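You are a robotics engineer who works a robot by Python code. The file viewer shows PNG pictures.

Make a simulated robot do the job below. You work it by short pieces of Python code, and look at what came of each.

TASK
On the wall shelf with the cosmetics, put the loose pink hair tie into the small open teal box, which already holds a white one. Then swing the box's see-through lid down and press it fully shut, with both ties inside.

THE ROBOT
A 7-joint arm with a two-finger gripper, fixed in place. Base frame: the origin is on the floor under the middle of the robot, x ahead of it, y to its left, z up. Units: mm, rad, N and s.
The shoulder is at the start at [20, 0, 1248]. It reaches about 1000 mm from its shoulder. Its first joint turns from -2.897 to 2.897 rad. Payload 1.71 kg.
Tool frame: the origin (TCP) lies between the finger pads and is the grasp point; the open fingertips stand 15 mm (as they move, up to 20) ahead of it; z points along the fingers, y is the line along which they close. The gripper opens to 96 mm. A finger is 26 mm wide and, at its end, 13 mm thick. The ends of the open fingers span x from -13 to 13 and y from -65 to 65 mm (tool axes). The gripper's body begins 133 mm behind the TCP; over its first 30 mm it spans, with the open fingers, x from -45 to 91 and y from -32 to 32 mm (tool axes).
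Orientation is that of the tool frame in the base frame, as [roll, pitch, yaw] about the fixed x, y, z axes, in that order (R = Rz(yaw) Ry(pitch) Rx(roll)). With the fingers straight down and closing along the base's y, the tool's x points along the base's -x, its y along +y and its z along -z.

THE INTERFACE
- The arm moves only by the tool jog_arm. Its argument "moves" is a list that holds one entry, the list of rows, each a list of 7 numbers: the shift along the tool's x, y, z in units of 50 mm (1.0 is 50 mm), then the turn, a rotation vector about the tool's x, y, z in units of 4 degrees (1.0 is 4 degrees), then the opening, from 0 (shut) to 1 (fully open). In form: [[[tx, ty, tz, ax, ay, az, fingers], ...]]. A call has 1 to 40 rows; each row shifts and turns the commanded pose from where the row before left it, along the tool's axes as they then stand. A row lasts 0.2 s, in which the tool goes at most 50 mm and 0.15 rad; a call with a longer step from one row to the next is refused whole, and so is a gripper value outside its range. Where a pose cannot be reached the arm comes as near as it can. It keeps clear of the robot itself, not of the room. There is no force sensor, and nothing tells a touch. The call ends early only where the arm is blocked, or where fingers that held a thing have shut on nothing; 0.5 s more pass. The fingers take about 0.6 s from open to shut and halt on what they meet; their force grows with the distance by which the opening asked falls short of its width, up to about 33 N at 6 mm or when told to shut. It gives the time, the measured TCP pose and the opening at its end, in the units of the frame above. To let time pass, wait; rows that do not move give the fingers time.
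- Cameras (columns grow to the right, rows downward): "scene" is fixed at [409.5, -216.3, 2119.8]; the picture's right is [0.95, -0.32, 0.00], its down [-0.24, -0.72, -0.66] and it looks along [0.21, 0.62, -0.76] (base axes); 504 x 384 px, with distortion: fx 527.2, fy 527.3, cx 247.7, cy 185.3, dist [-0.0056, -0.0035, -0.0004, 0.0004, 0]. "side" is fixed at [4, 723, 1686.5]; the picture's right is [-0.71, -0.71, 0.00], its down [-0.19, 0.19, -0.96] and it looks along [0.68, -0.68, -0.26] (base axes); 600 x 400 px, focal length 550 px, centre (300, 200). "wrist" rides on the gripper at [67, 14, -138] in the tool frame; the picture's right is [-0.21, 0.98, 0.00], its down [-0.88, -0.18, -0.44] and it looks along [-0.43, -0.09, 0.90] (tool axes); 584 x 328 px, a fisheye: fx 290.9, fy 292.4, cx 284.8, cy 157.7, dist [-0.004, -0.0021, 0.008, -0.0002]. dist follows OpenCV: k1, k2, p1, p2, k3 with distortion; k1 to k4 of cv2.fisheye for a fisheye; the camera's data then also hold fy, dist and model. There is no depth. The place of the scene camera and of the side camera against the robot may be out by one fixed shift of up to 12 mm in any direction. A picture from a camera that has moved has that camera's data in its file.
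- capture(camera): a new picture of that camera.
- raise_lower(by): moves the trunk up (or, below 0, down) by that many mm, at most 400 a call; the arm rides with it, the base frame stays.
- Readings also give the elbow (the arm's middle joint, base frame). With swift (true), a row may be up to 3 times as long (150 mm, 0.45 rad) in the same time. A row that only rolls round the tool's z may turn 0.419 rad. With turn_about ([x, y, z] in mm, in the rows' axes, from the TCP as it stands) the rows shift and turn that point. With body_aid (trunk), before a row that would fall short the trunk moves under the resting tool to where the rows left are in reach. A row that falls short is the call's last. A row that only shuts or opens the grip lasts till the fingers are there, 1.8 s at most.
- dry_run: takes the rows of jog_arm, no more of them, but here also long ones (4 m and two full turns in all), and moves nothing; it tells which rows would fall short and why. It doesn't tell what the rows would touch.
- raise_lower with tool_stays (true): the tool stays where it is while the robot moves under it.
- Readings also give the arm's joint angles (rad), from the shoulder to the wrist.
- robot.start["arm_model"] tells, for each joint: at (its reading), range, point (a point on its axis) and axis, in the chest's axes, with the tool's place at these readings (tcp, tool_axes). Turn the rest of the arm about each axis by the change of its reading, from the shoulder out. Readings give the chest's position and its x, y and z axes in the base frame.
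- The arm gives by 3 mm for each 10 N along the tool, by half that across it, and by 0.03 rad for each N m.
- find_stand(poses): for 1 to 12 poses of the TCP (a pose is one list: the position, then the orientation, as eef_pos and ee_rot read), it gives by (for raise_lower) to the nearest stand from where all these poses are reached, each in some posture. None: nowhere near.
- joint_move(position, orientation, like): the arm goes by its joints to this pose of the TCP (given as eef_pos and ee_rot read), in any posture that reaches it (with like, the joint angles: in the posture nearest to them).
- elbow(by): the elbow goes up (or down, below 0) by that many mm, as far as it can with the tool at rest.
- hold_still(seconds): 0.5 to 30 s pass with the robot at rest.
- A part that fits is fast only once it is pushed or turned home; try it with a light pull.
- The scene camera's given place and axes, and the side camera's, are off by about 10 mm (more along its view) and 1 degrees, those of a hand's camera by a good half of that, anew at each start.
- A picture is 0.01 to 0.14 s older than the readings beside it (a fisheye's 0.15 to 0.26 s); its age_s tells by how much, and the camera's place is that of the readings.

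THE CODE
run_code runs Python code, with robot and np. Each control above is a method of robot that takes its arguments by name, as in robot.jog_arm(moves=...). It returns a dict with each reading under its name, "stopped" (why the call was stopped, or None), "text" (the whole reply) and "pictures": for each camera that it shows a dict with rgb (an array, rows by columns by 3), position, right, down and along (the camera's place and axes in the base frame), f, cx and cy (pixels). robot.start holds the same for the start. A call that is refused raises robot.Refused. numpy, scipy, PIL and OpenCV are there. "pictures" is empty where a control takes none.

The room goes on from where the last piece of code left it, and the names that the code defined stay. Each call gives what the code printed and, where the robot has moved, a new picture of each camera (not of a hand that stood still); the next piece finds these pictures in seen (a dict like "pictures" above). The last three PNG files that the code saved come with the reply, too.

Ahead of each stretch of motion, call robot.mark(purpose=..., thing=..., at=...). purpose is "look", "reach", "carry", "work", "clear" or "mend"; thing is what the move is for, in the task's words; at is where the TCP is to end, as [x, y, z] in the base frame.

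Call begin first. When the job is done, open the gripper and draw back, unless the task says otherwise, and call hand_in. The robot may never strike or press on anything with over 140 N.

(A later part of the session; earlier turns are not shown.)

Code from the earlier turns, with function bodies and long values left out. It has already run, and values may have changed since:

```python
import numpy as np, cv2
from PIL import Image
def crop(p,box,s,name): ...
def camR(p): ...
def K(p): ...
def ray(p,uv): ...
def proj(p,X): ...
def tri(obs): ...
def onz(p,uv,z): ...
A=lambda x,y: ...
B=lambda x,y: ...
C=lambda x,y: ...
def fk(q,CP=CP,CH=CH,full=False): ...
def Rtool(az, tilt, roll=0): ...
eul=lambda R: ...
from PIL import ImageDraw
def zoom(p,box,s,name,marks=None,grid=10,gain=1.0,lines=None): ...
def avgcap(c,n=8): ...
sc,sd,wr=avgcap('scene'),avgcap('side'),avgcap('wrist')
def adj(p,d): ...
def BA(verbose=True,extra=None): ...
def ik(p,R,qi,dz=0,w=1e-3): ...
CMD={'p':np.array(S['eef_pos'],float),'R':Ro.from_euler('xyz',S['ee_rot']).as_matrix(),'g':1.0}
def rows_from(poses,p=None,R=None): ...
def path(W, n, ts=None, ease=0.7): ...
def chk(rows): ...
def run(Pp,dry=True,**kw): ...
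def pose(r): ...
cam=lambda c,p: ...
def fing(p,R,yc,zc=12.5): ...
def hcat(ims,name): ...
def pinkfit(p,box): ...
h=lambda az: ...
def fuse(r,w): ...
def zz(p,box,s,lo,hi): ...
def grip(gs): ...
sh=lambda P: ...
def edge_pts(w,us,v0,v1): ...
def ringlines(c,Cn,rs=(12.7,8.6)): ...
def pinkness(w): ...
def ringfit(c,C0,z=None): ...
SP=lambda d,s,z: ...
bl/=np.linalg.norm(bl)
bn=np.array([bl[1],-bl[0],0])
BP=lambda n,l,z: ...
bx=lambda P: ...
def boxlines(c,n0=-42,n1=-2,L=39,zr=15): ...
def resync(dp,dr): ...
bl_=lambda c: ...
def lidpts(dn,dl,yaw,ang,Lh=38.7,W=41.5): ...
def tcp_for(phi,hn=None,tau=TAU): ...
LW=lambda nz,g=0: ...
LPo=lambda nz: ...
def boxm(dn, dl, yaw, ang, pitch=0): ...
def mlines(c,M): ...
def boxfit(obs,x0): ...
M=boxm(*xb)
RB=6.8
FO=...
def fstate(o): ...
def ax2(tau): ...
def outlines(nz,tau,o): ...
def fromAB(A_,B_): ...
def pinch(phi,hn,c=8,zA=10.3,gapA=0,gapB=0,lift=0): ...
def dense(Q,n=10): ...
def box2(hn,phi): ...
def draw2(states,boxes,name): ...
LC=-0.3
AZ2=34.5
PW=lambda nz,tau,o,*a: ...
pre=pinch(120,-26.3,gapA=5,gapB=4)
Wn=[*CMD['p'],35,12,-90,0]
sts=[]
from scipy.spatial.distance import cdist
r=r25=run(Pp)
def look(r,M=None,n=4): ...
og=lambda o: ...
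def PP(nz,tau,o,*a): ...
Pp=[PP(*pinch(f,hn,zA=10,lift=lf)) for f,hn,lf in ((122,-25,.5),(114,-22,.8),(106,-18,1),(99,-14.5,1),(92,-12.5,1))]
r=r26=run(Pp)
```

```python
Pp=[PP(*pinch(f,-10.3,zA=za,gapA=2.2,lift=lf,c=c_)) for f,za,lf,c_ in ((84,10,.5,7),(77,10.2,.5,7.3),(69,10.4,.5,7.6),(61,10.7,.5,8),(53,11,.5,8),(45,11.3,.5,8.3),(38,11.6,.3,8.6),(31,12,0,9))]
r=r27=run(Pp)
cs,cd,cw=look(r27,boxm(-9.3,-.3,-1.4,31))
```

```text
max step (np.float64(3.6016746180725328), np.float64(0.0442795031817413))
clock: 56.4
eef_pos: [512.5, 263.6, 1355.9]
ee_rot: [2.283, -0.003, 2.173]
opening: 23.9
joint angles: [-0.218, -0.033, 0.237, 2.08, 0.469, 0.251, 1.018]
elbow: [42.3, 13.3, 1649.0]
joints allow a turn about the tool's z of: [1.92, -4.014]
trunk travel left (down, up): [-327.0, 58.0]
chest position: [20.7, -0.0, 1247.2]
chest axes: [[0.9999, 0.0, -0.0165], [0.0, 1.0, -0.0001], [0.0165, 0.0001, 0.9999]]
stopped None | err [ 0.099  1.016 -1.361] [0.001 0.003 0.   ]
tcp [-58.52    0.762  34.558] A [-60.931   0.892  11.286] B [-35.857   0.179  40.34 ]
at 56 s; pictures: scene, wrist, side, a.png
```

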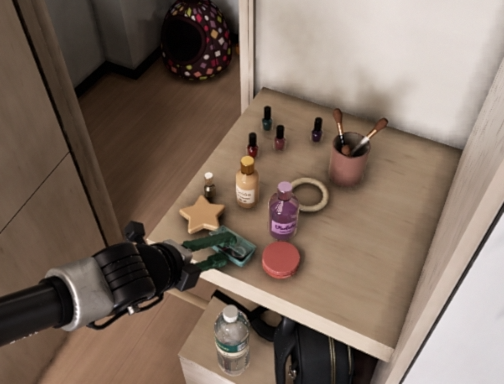

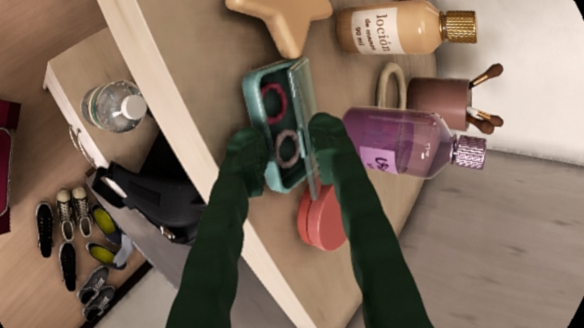

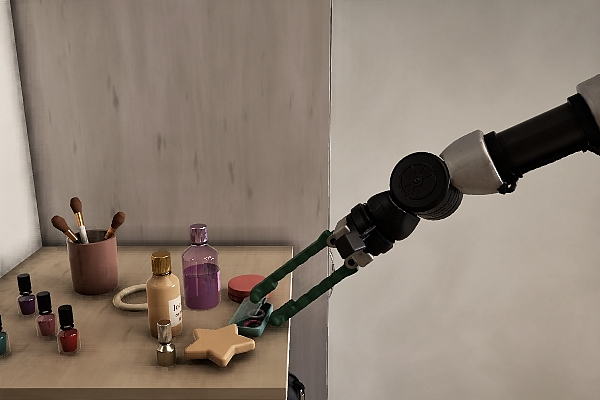

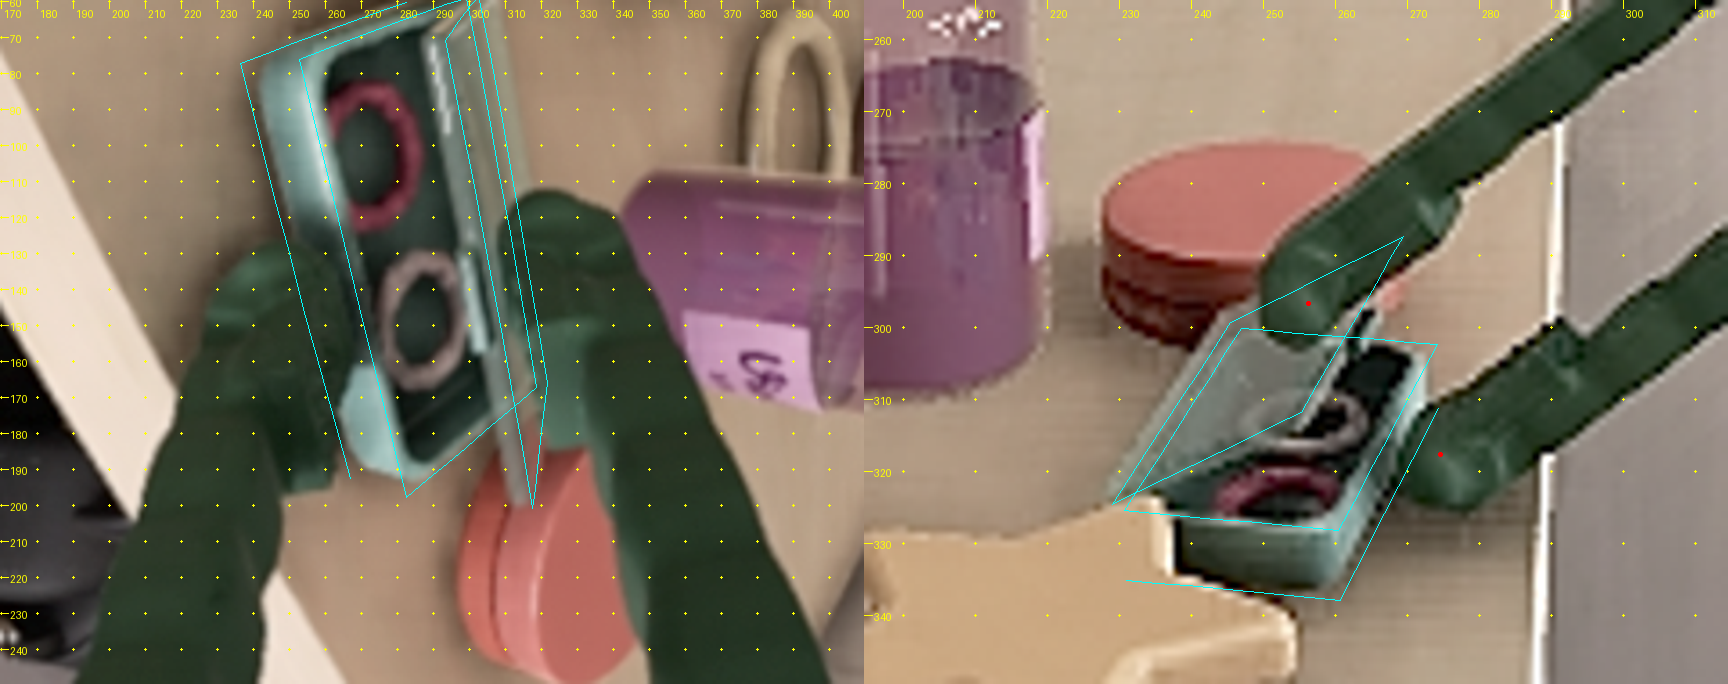

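```python
sd27,w27,sc27=cd,cw,cs
M=boxm(-7.3,0.3,-1.4,23)
hcat([zoom(cw,(215,45,350,210),5.5,None,gain=1.3),zoom(cd,(215,275,295,345),11,None,gain=1.5)],'a.png')
hcat([zoom(cw,(215,45,350,210),5.5,None,gain=1.3,lines=mlines(cw,M)),zoom(cd,(215,275,295,345),11,None,gain=1.5,lines=mlines(cd,M))],'b.png')
hcat([zoom(sc,(170,185,275,280),7,None,gain=1.3),zoom(cs,(170,185,275,280),7,None,gain=1.3,lines=mlines(cs,M))],'c.png')
```

```text
at 56 s; pictures: a.png, b.png, c.png
```

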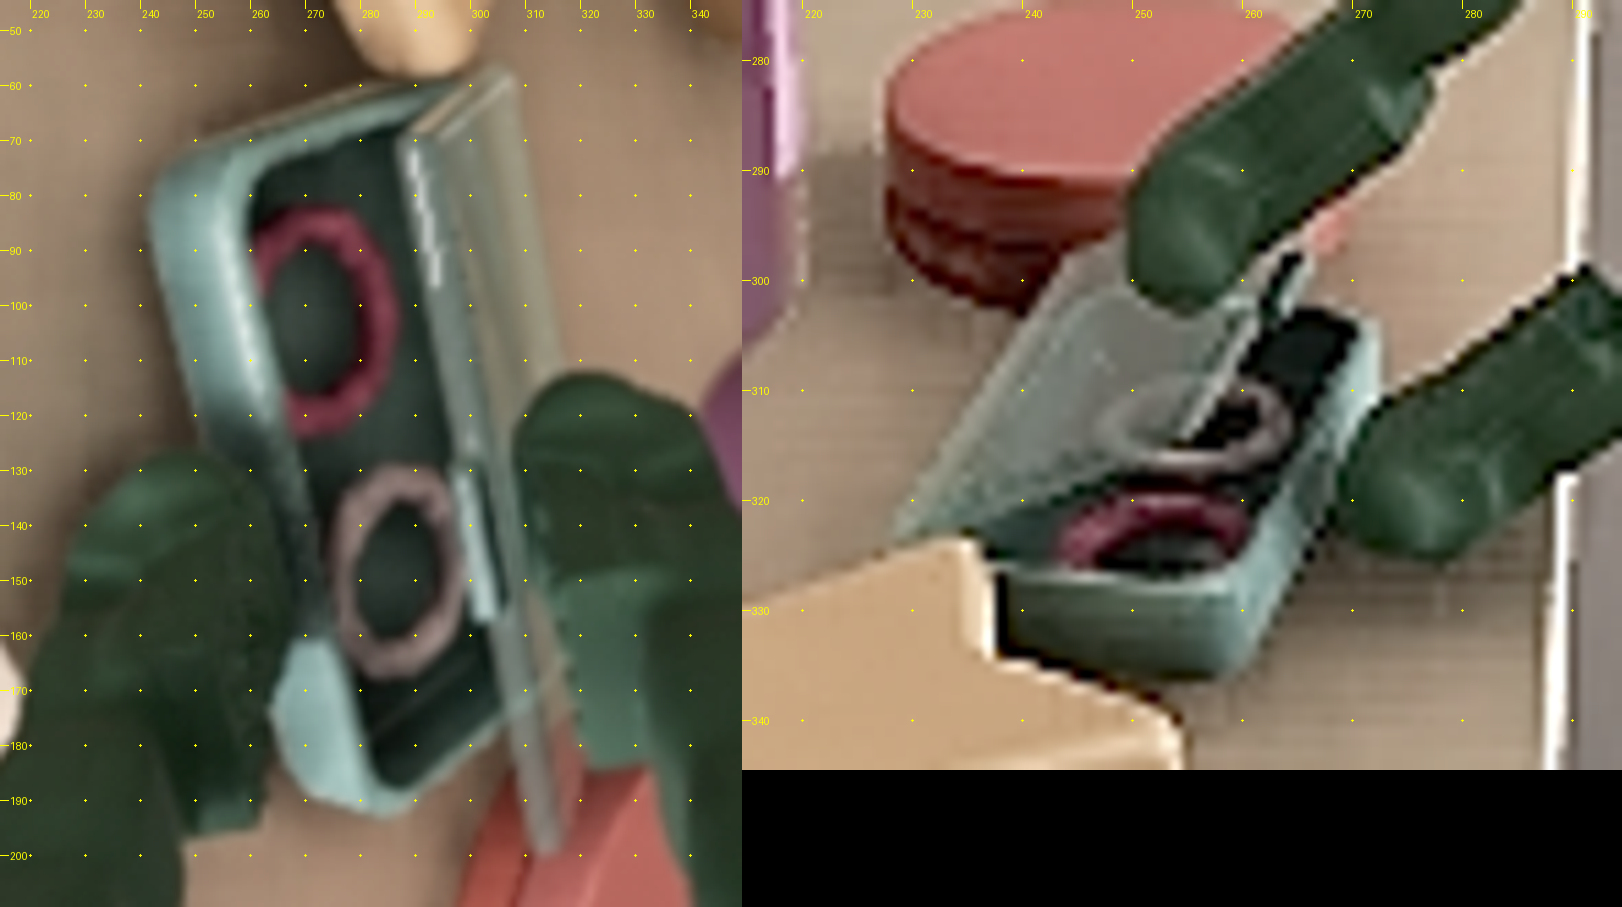

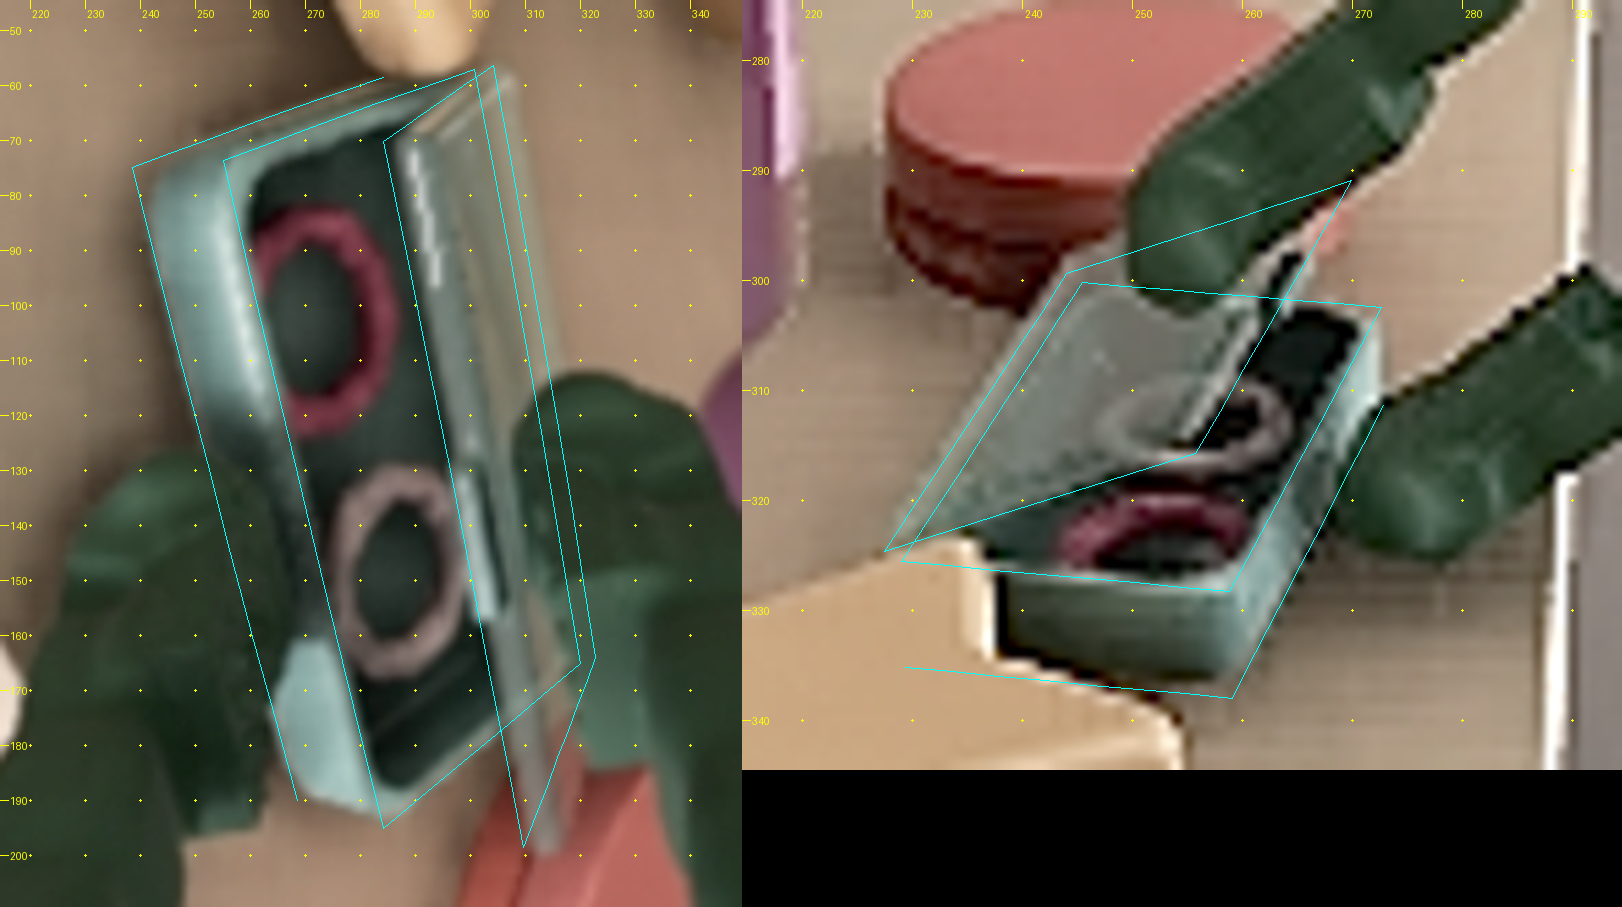

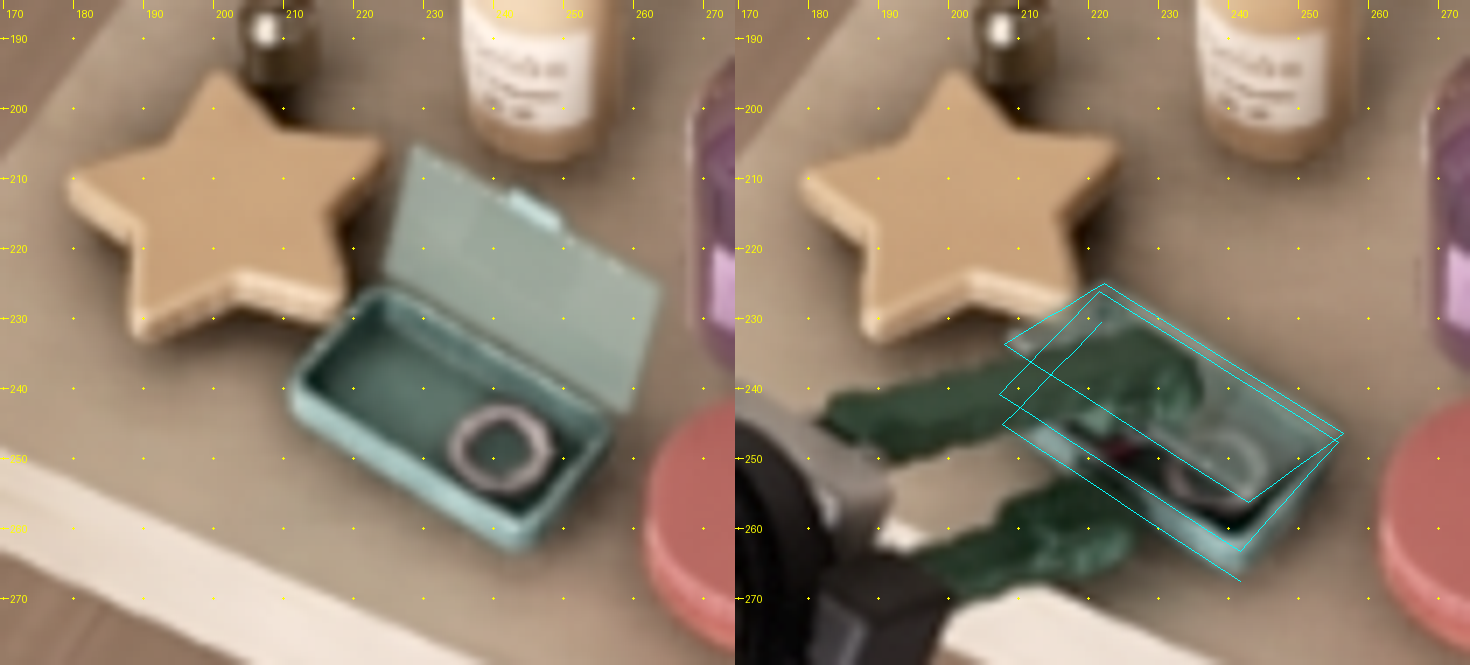

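```python
def fromB(B_,tau,o):
    y,z,_=fstate(o);yt,zt=ax2(tau);return np.array(B_)-y*yt-z*zt,tau,o
seq=[((-36.6,37.5),46,20.3),((-37.8,34),42,16.6),((-39,30.8),37.5,13),((-40,28.2),33.5,13),((-40.6,26),30.8,13),((-40.8,24.2),30,13),((-40.8,22.6),30,13),((-40.8,21.5),30,13)]
for s in seq: O=outlines(*fromB(*s));print(O[0][:,1].min().round(1),O[0][:7,0].max().round(1),end=' | ')
Pp=[PP(*fromB(*s)) for s in seq]
robot.mark(purpose='work',thing="box's see-through lid",at=[float(v) for v in Pp[-1][0]])
r=r28=run(Pp)
cs,cd,cw=look(r28);sd28,w28,sc28=cd,cw,cs
hcat([zoom(cw,(225,50,365,220),5.5,None,gain=1.3),zoom(cd,(215,275,295,345),11,None,gain=1.5)],'a.png')
```

```text
4.4 -53.9 | 5.4 -53.9 | 6.6 -53.7 | 5.9 -55.9 | 4.9 -57.2 | 3.5 -57.7 | 1.9 -57.7 | 0.8 -57.7 | max step (np.float64(1.599999999999909), np.float64(0.0785398163397449))
clock: 58.0
eef_pos: [512.4, 263.6, 1351.6]
ee_rot: [2.609, -0.001, 2.174]
opening: 13.6
joint angles: [-0.307, 0.087, 0.194, 1.792, 0.049, 0.719, 1.433]
elbow: [86.8, 31.9, 1647.6]
joints allow a turn about the tool's z of: [1.571, -5.236]
trunk travel left (down, up): [-327.0, 58.0]
chest position: [20.6, -0.2, 1247.3]
chest axes: [[0.9999, 0.0, -0.0164], [0.0, 1.0, 0.0001], [0.0164, -0.0001, 0.9999]]
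stopped None | err [0.234 1.187 3.349] [ 0.006 -0.007  0.001]
tcp [-58.811   0.075  30.284] A [-63.957   0.216  11.74 ] B [-40.098  -0.369  25.807]
at 58 s; pictures: scene, wrist, side, a.png
```

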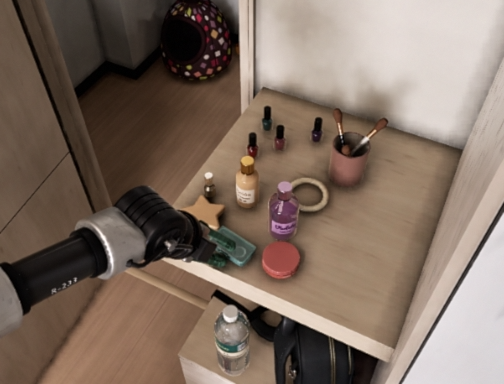

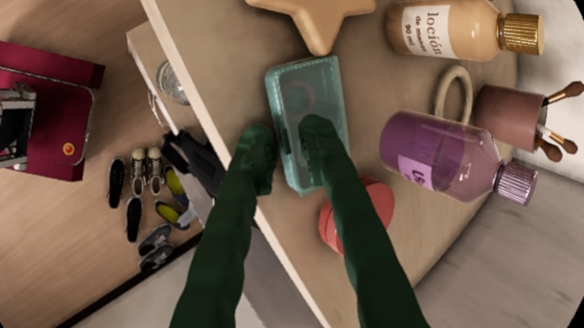

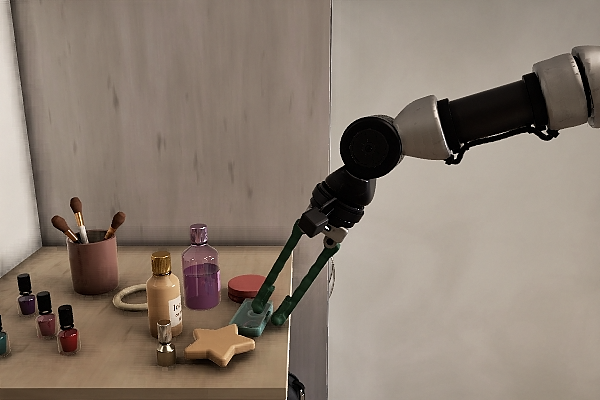

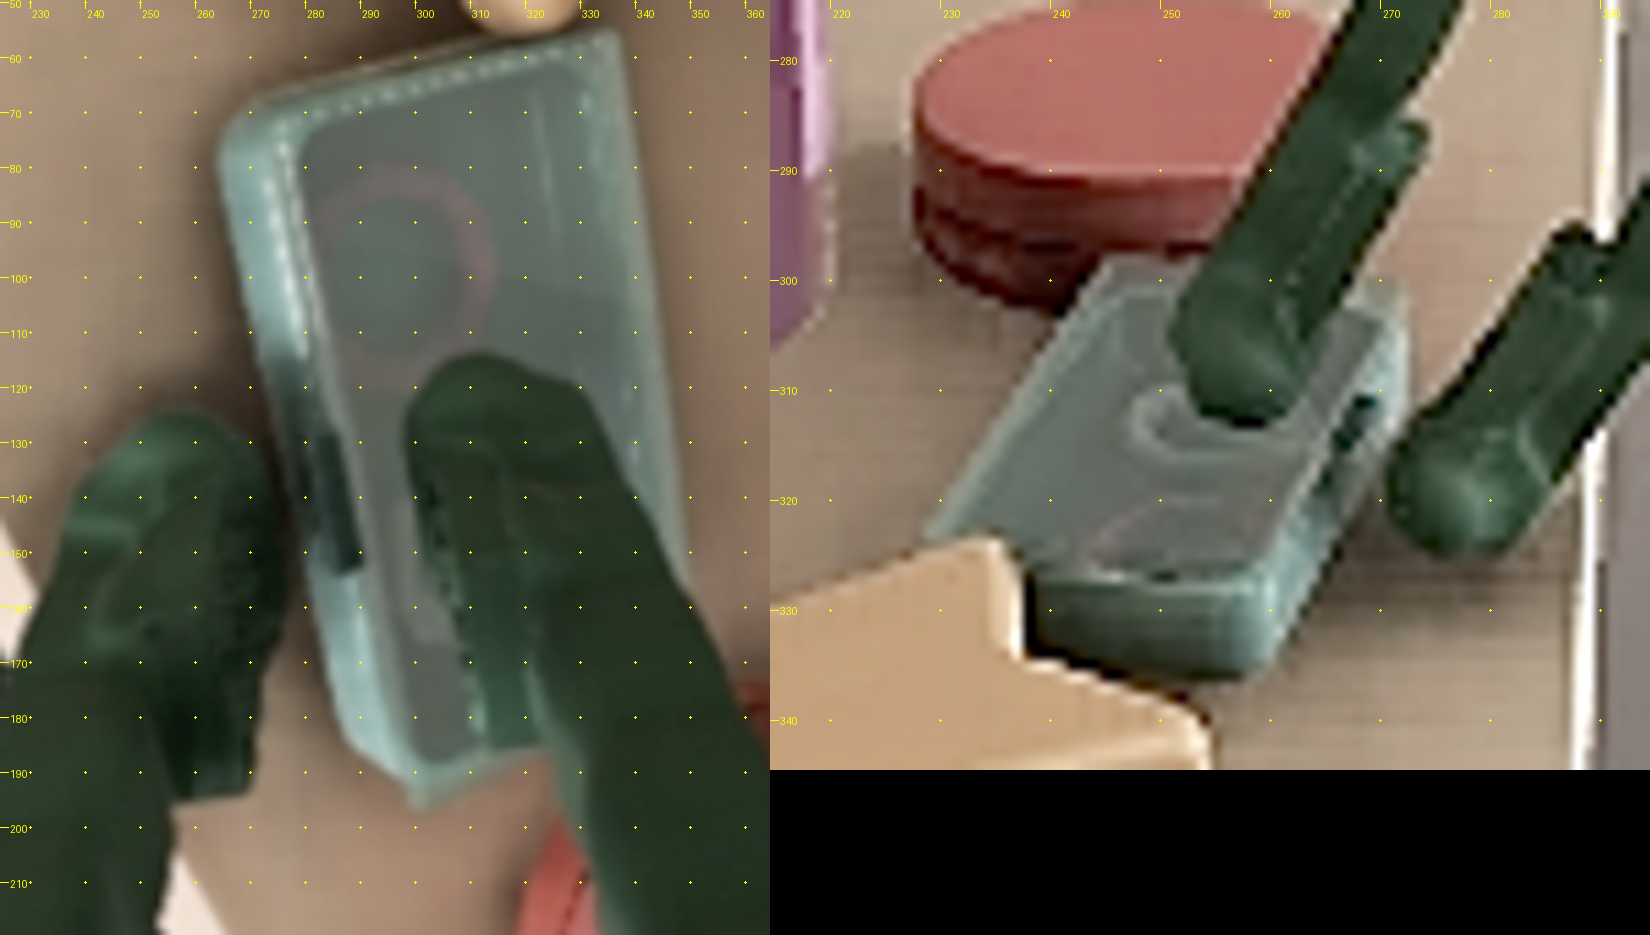

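```python
sd28=cam('side',avgcap('side',16));w28b=dict(w28);w28b['rgb']=avgcap('wrist',12)['rgb']
zoom(sd28,(222,290,282,342),20,'a.png',gain=1.4,grid=5)
hcat([zoom(w28b,(258,48,345,100),10,None,gain=1.2),zoom(w28b,(272,160,332,205),12,None,gain=1.2)],'b.png')
for a in (0,3,6):
    M=boxm(-7.5,.3,-1.4,a);print(a,[proj(sd28,M[k]+[0,0,2.2]).round(1) for k in ('hR','tR','hL','tL')],[proj(w28,M[k]+[0,0,2.2]).round(1) for k in ('hL','tL','tR')],proj(w28,M['fr']).round(1))
```

```text
0 [array([244.4, 298. ]), array([272.7, 300.3]), array([227.8, 323.1]), array([258.9, 325.9])] [array([336.7,  53.7]), array([274.6,  70.5]), array([301.1, 196.4])] [286.8 186. ]
3 [array([244.4, 298. ]), array([272.6, 298.9]), array([227.8, 323.1]), array([258.8, 324.4])] [array([336.7,  53.7]), array([276.8,  70.6]), array([303.2, 197.7])] [286.8 186. ]
6 [array([244.3, 298. ]), array([272.5, 297.4]), array([227.8, 323.1]), array([258.6, 322.8])] [array([336.8,  53.6]), array([279.3,  70.6]), array([305.5, 199. ])] [286.8 186. ]
at 58 s; pictures: a.png, b.png
```

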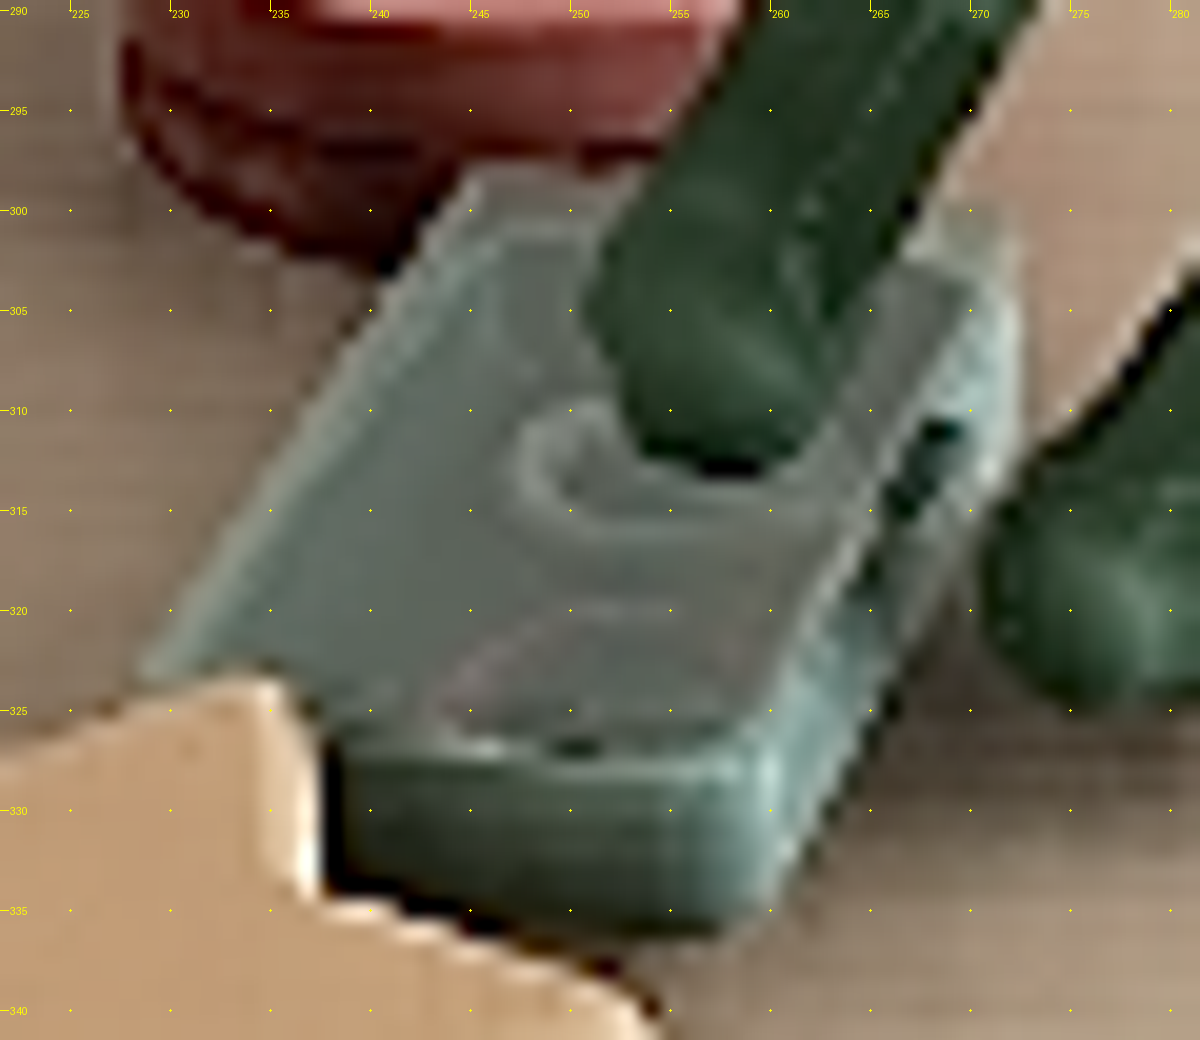

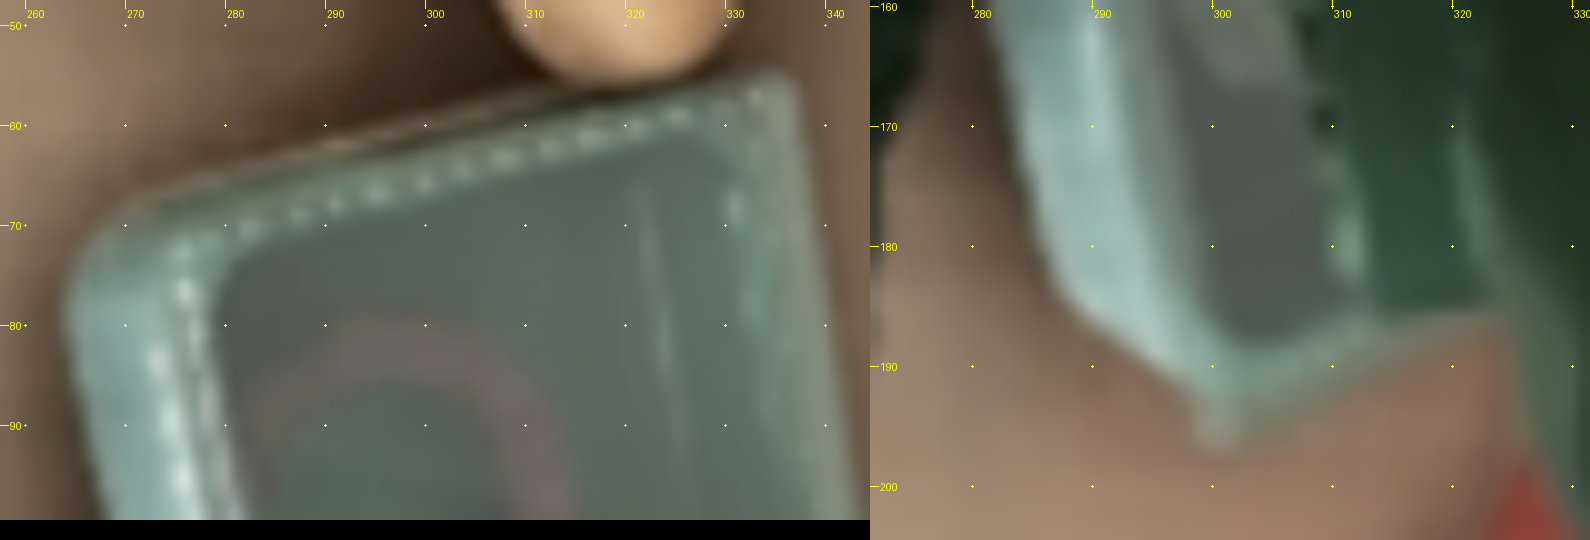

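```python
g13=og(13);pc=CMD['p'].copy()
Wa=[*pc,AZ2,30,-90,g13];Wb=[*(pc+[0,0,10]),AZ2,30,-90,g13];Wc=[*(pc-14*bn+[0,0,42]),AZ2,29,-90,g13]
Wend=[*(pc-85*bn+[0,0,150]),AZ2,22,-90,1]
robot.mark(purpose='clear',thing="box's see-through lid",at=[float(v) for v in Wend[:3]])
r=r29=run(path([Wa,Wb,Wc],5,ease=.8))
cs,cd,cw=look(r29,n=10)
hcat([zoom(sd28,(222,290,282,342),13,None,gain=1.4,grid=5),zoom(cd,(222,290,282,342),13,None,gain=1.4,grid=5)],'a.png')
hcat([zoom(cw,(205,40,335,190),5.5,None,gain=1.3),zoom(cs,(195,210,270,280),11,None,gain=1.3)],'b.png')
```

```text
max step (np.float64(12.29105246198797), np.float64(0.007184934989395477))
clock: 59.5
eef_pos: [501.6, 255.5, 1390.9]
ee_rot: [2.632, 0.001, 2.174]
opening: 13.2
joint angles: [-0.302, 0.051, 0.19, 1.712, 0.049, 0.862, 1.433]
elbow: [73.2, 22.3, 1647.7]
joints allow a turn about the tool's z of: [1.571, -4.538]
trunk travel left (down, up): [-327.0, 58.0]
chest position: [20.6, -0.2, 1247.2]
chest axes: [[0.9999, 0.0, -0.0164], [0.0, 1.0, 0.0001], [0.0164, -0.0001, 0.9999]]
stopped None | err [0.77  1.302 0.649] [ 0.001 -0.003  0.001]
tcp [-71.484   0.95   69.155] A [-76.878   1.06   50.84 ] B [-53.064   0.504  64.152]
at 59 s; pictures: scene, wrist, side, a.png, b.png
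```

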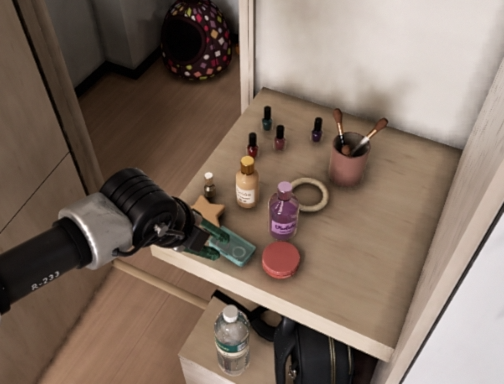

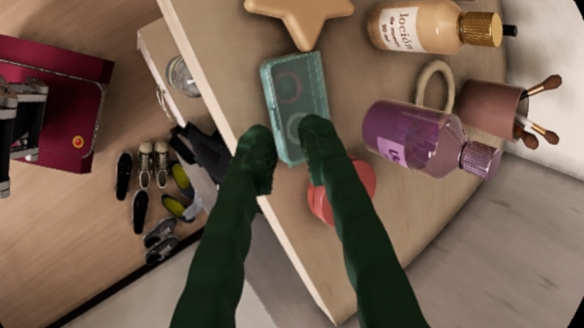

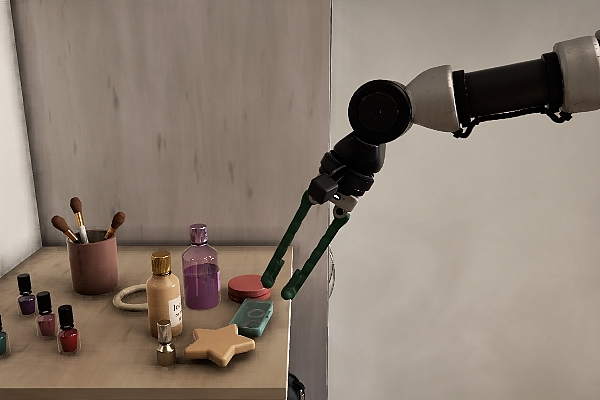

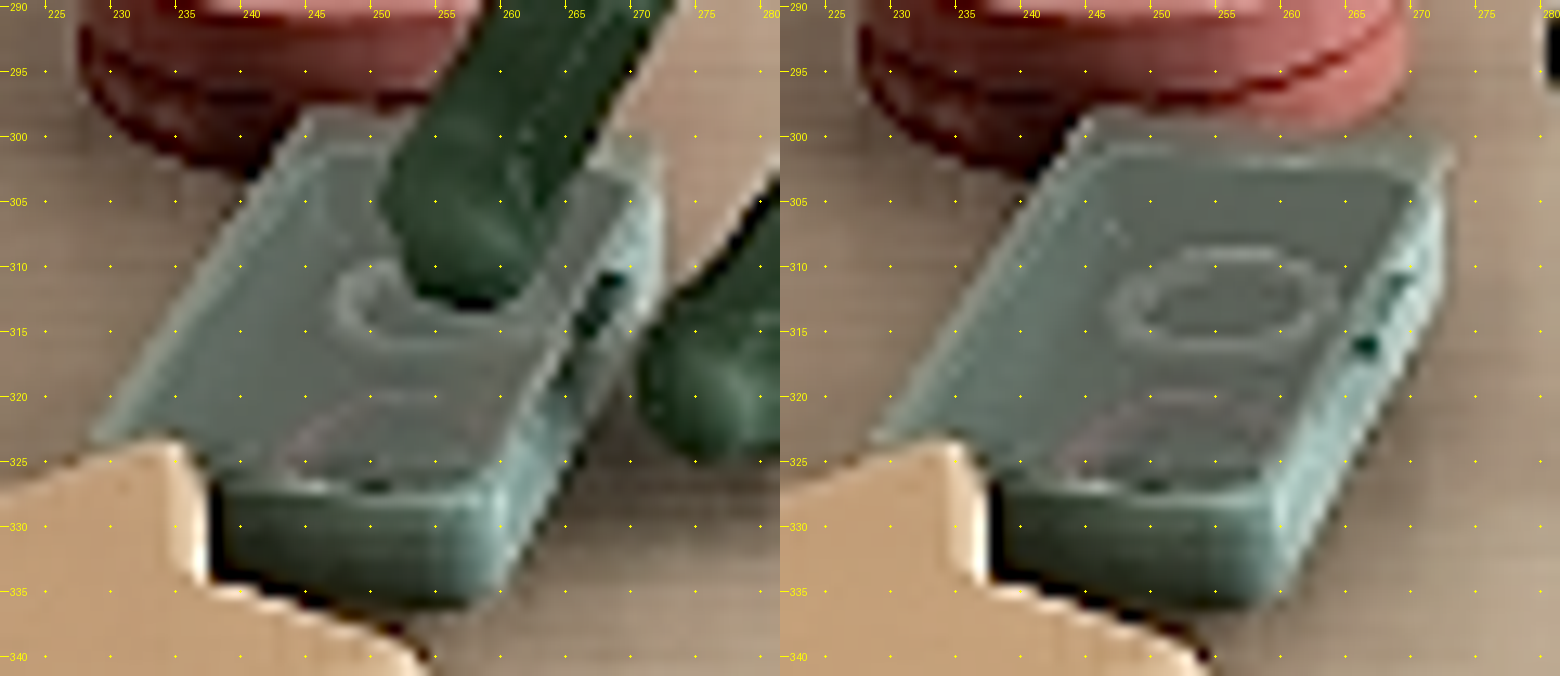

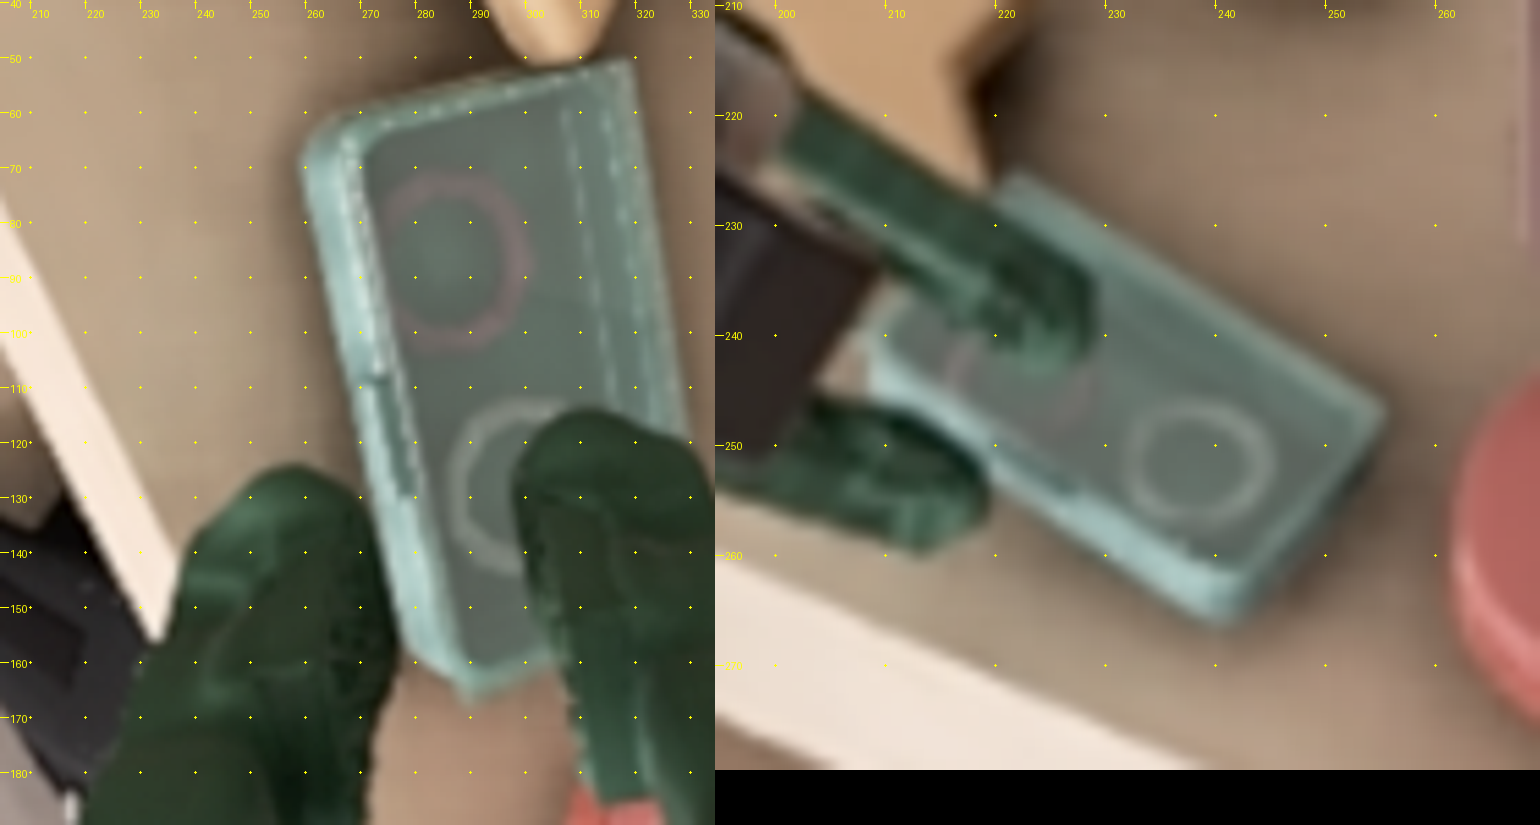

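```python
Wm=[*(pc-40*bn+[0,0,90]),AZ2,26.5,-90,.35]
r=r30=run(path([Wc,Wm,Wend],7,ease=.8))
scE,sdE=avgcap('scene'),avgcap('side')
hcat([zoom(sc,(140,80,470,384),2.5,None,grid=0),zoom(scE,(140,80,470,384),2.5,None,grid=0)],'a.png')
hcat([zoom(sd,(0,185,310,400),2.7,None,grid=0),zoom(sdE,(0,185,310,400),2.7,None,grid=0)],'b.png')
hcat([zoom(sdE,(222,290,282,342),12,None,gain=1.4,grid=0),zoom(scE,(195,215,270,275),10,None,gain=1.3,grid=0)],'c.png')
```

```text
max step (np.float64(25.59048360776581), np.float64(0.024465768437333252))
clock: 61.2
eef_pos: [444.2, 214.0, 1499.8]
ee_rot: [2.752, -0.001, 2.175]
opening: 95.8
joint angles: [-0.281, -0.033, 0.178, 1.443, 0.056, 1.33, 1.422]
elbow: [46.0, 11.2, 1652.6]
joints allow a turn about the tool's z of: [1.571, -4.363]
trunk travel left (down, up): [-327.0, 58.0]
chest position: [20.6, -0.1, 1247.2]
chest axes: [[0.9999, 0.0, -0.0164], [0.0, 1.0, 0.0], [0.0164, 0.0, 0.9999]]
stopped None | err [0.86  1.467 1.549] [ 0.004 -0.004  0.002]
at 61 s; pictures: scene, wrist, side, a.png, b.png, c.png
```

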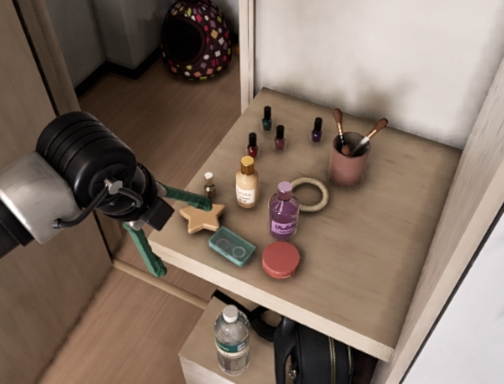

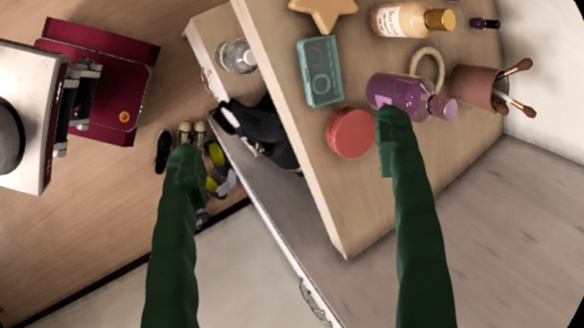

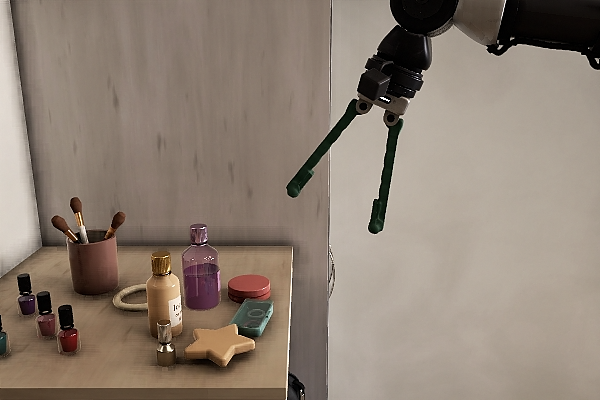

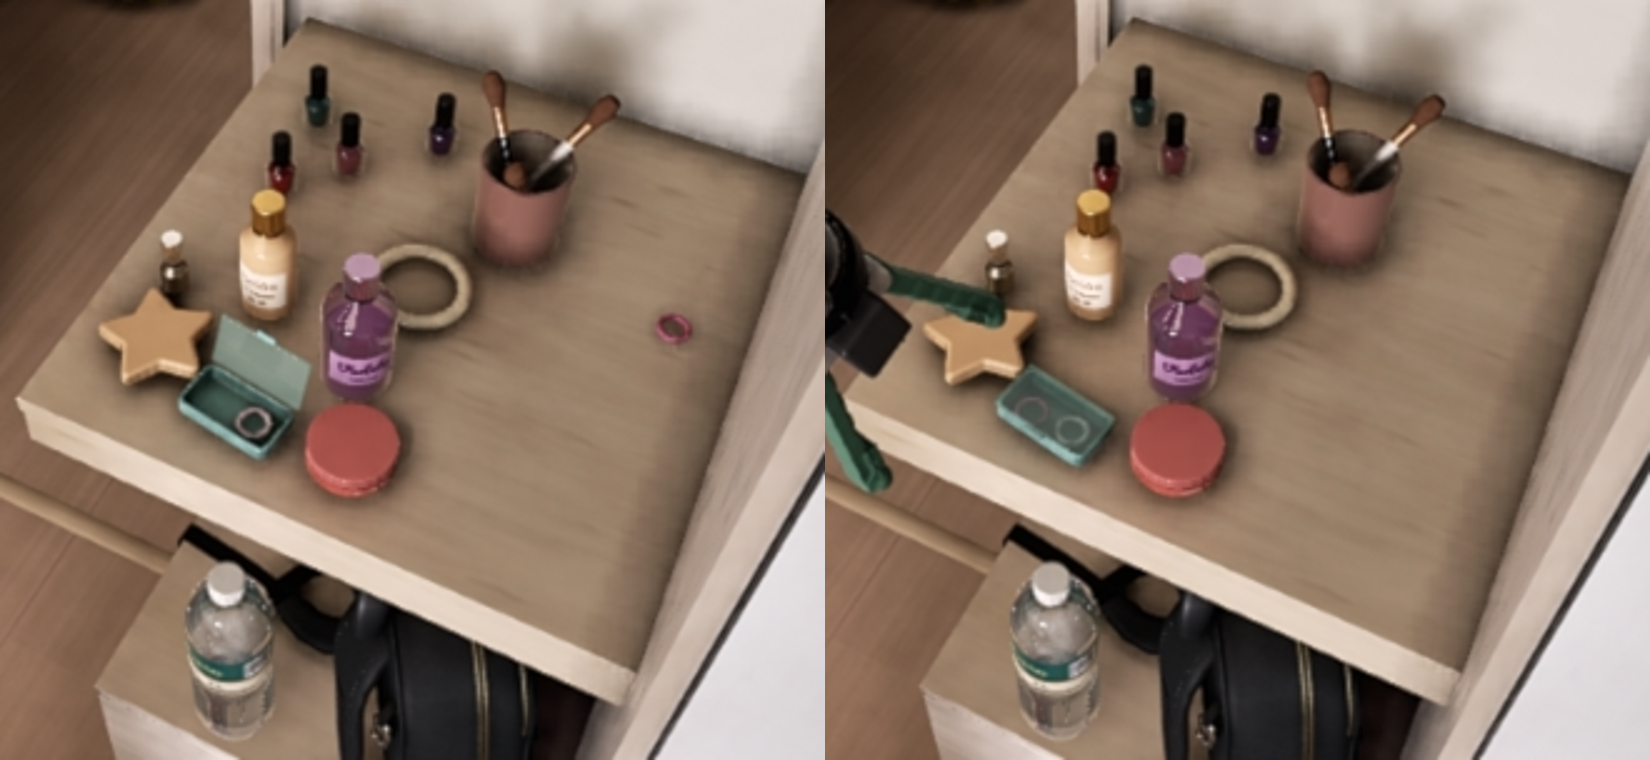

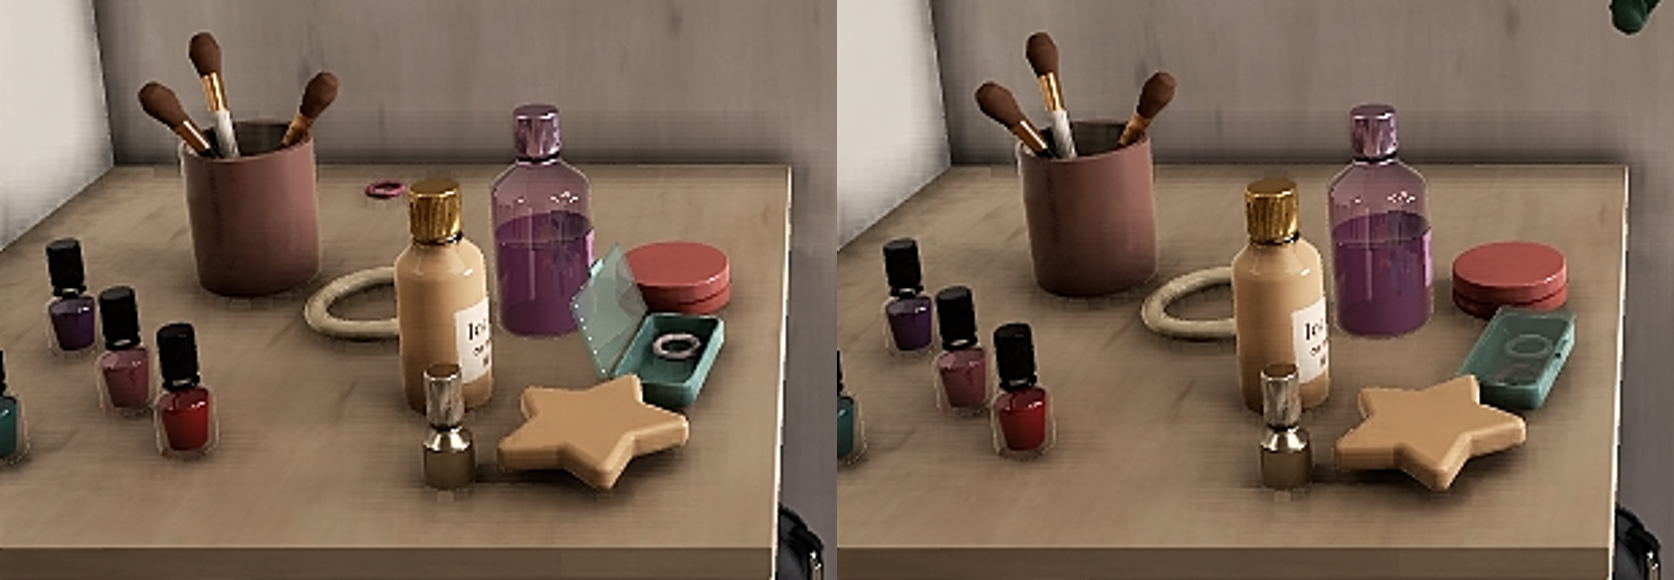

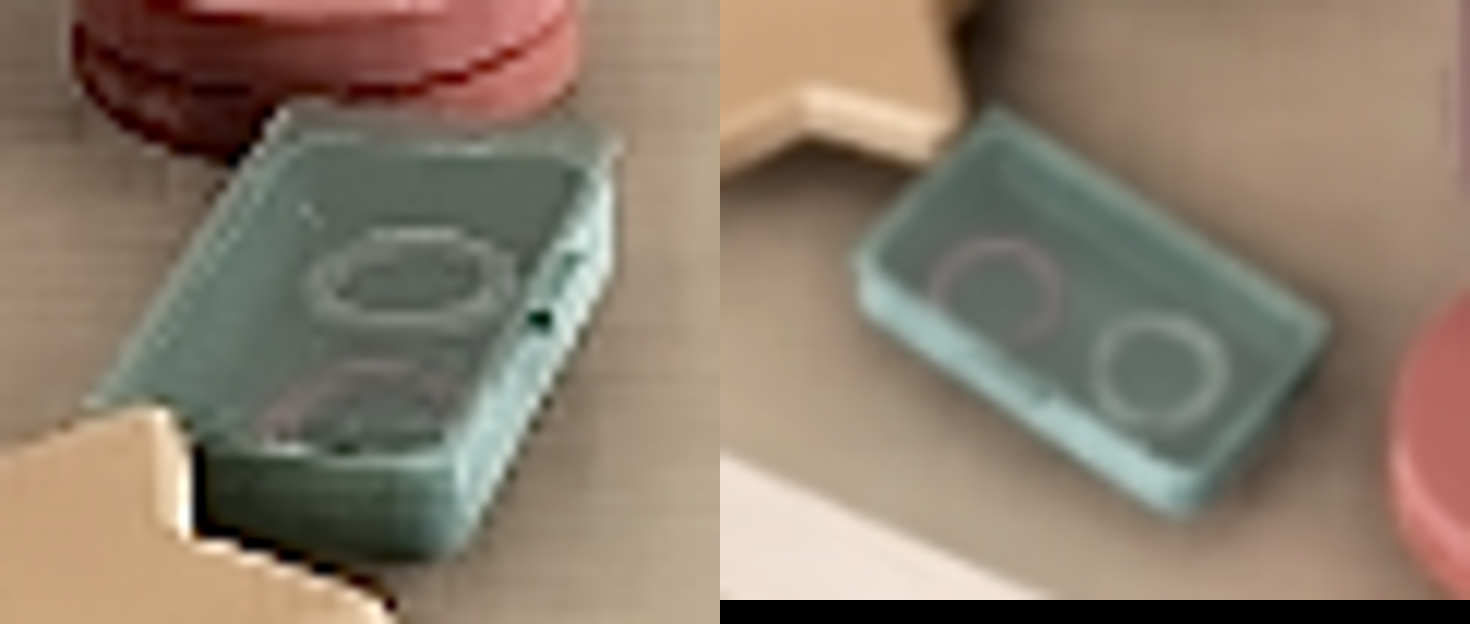

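Request:
hand_in()

```text
Handed in.
```

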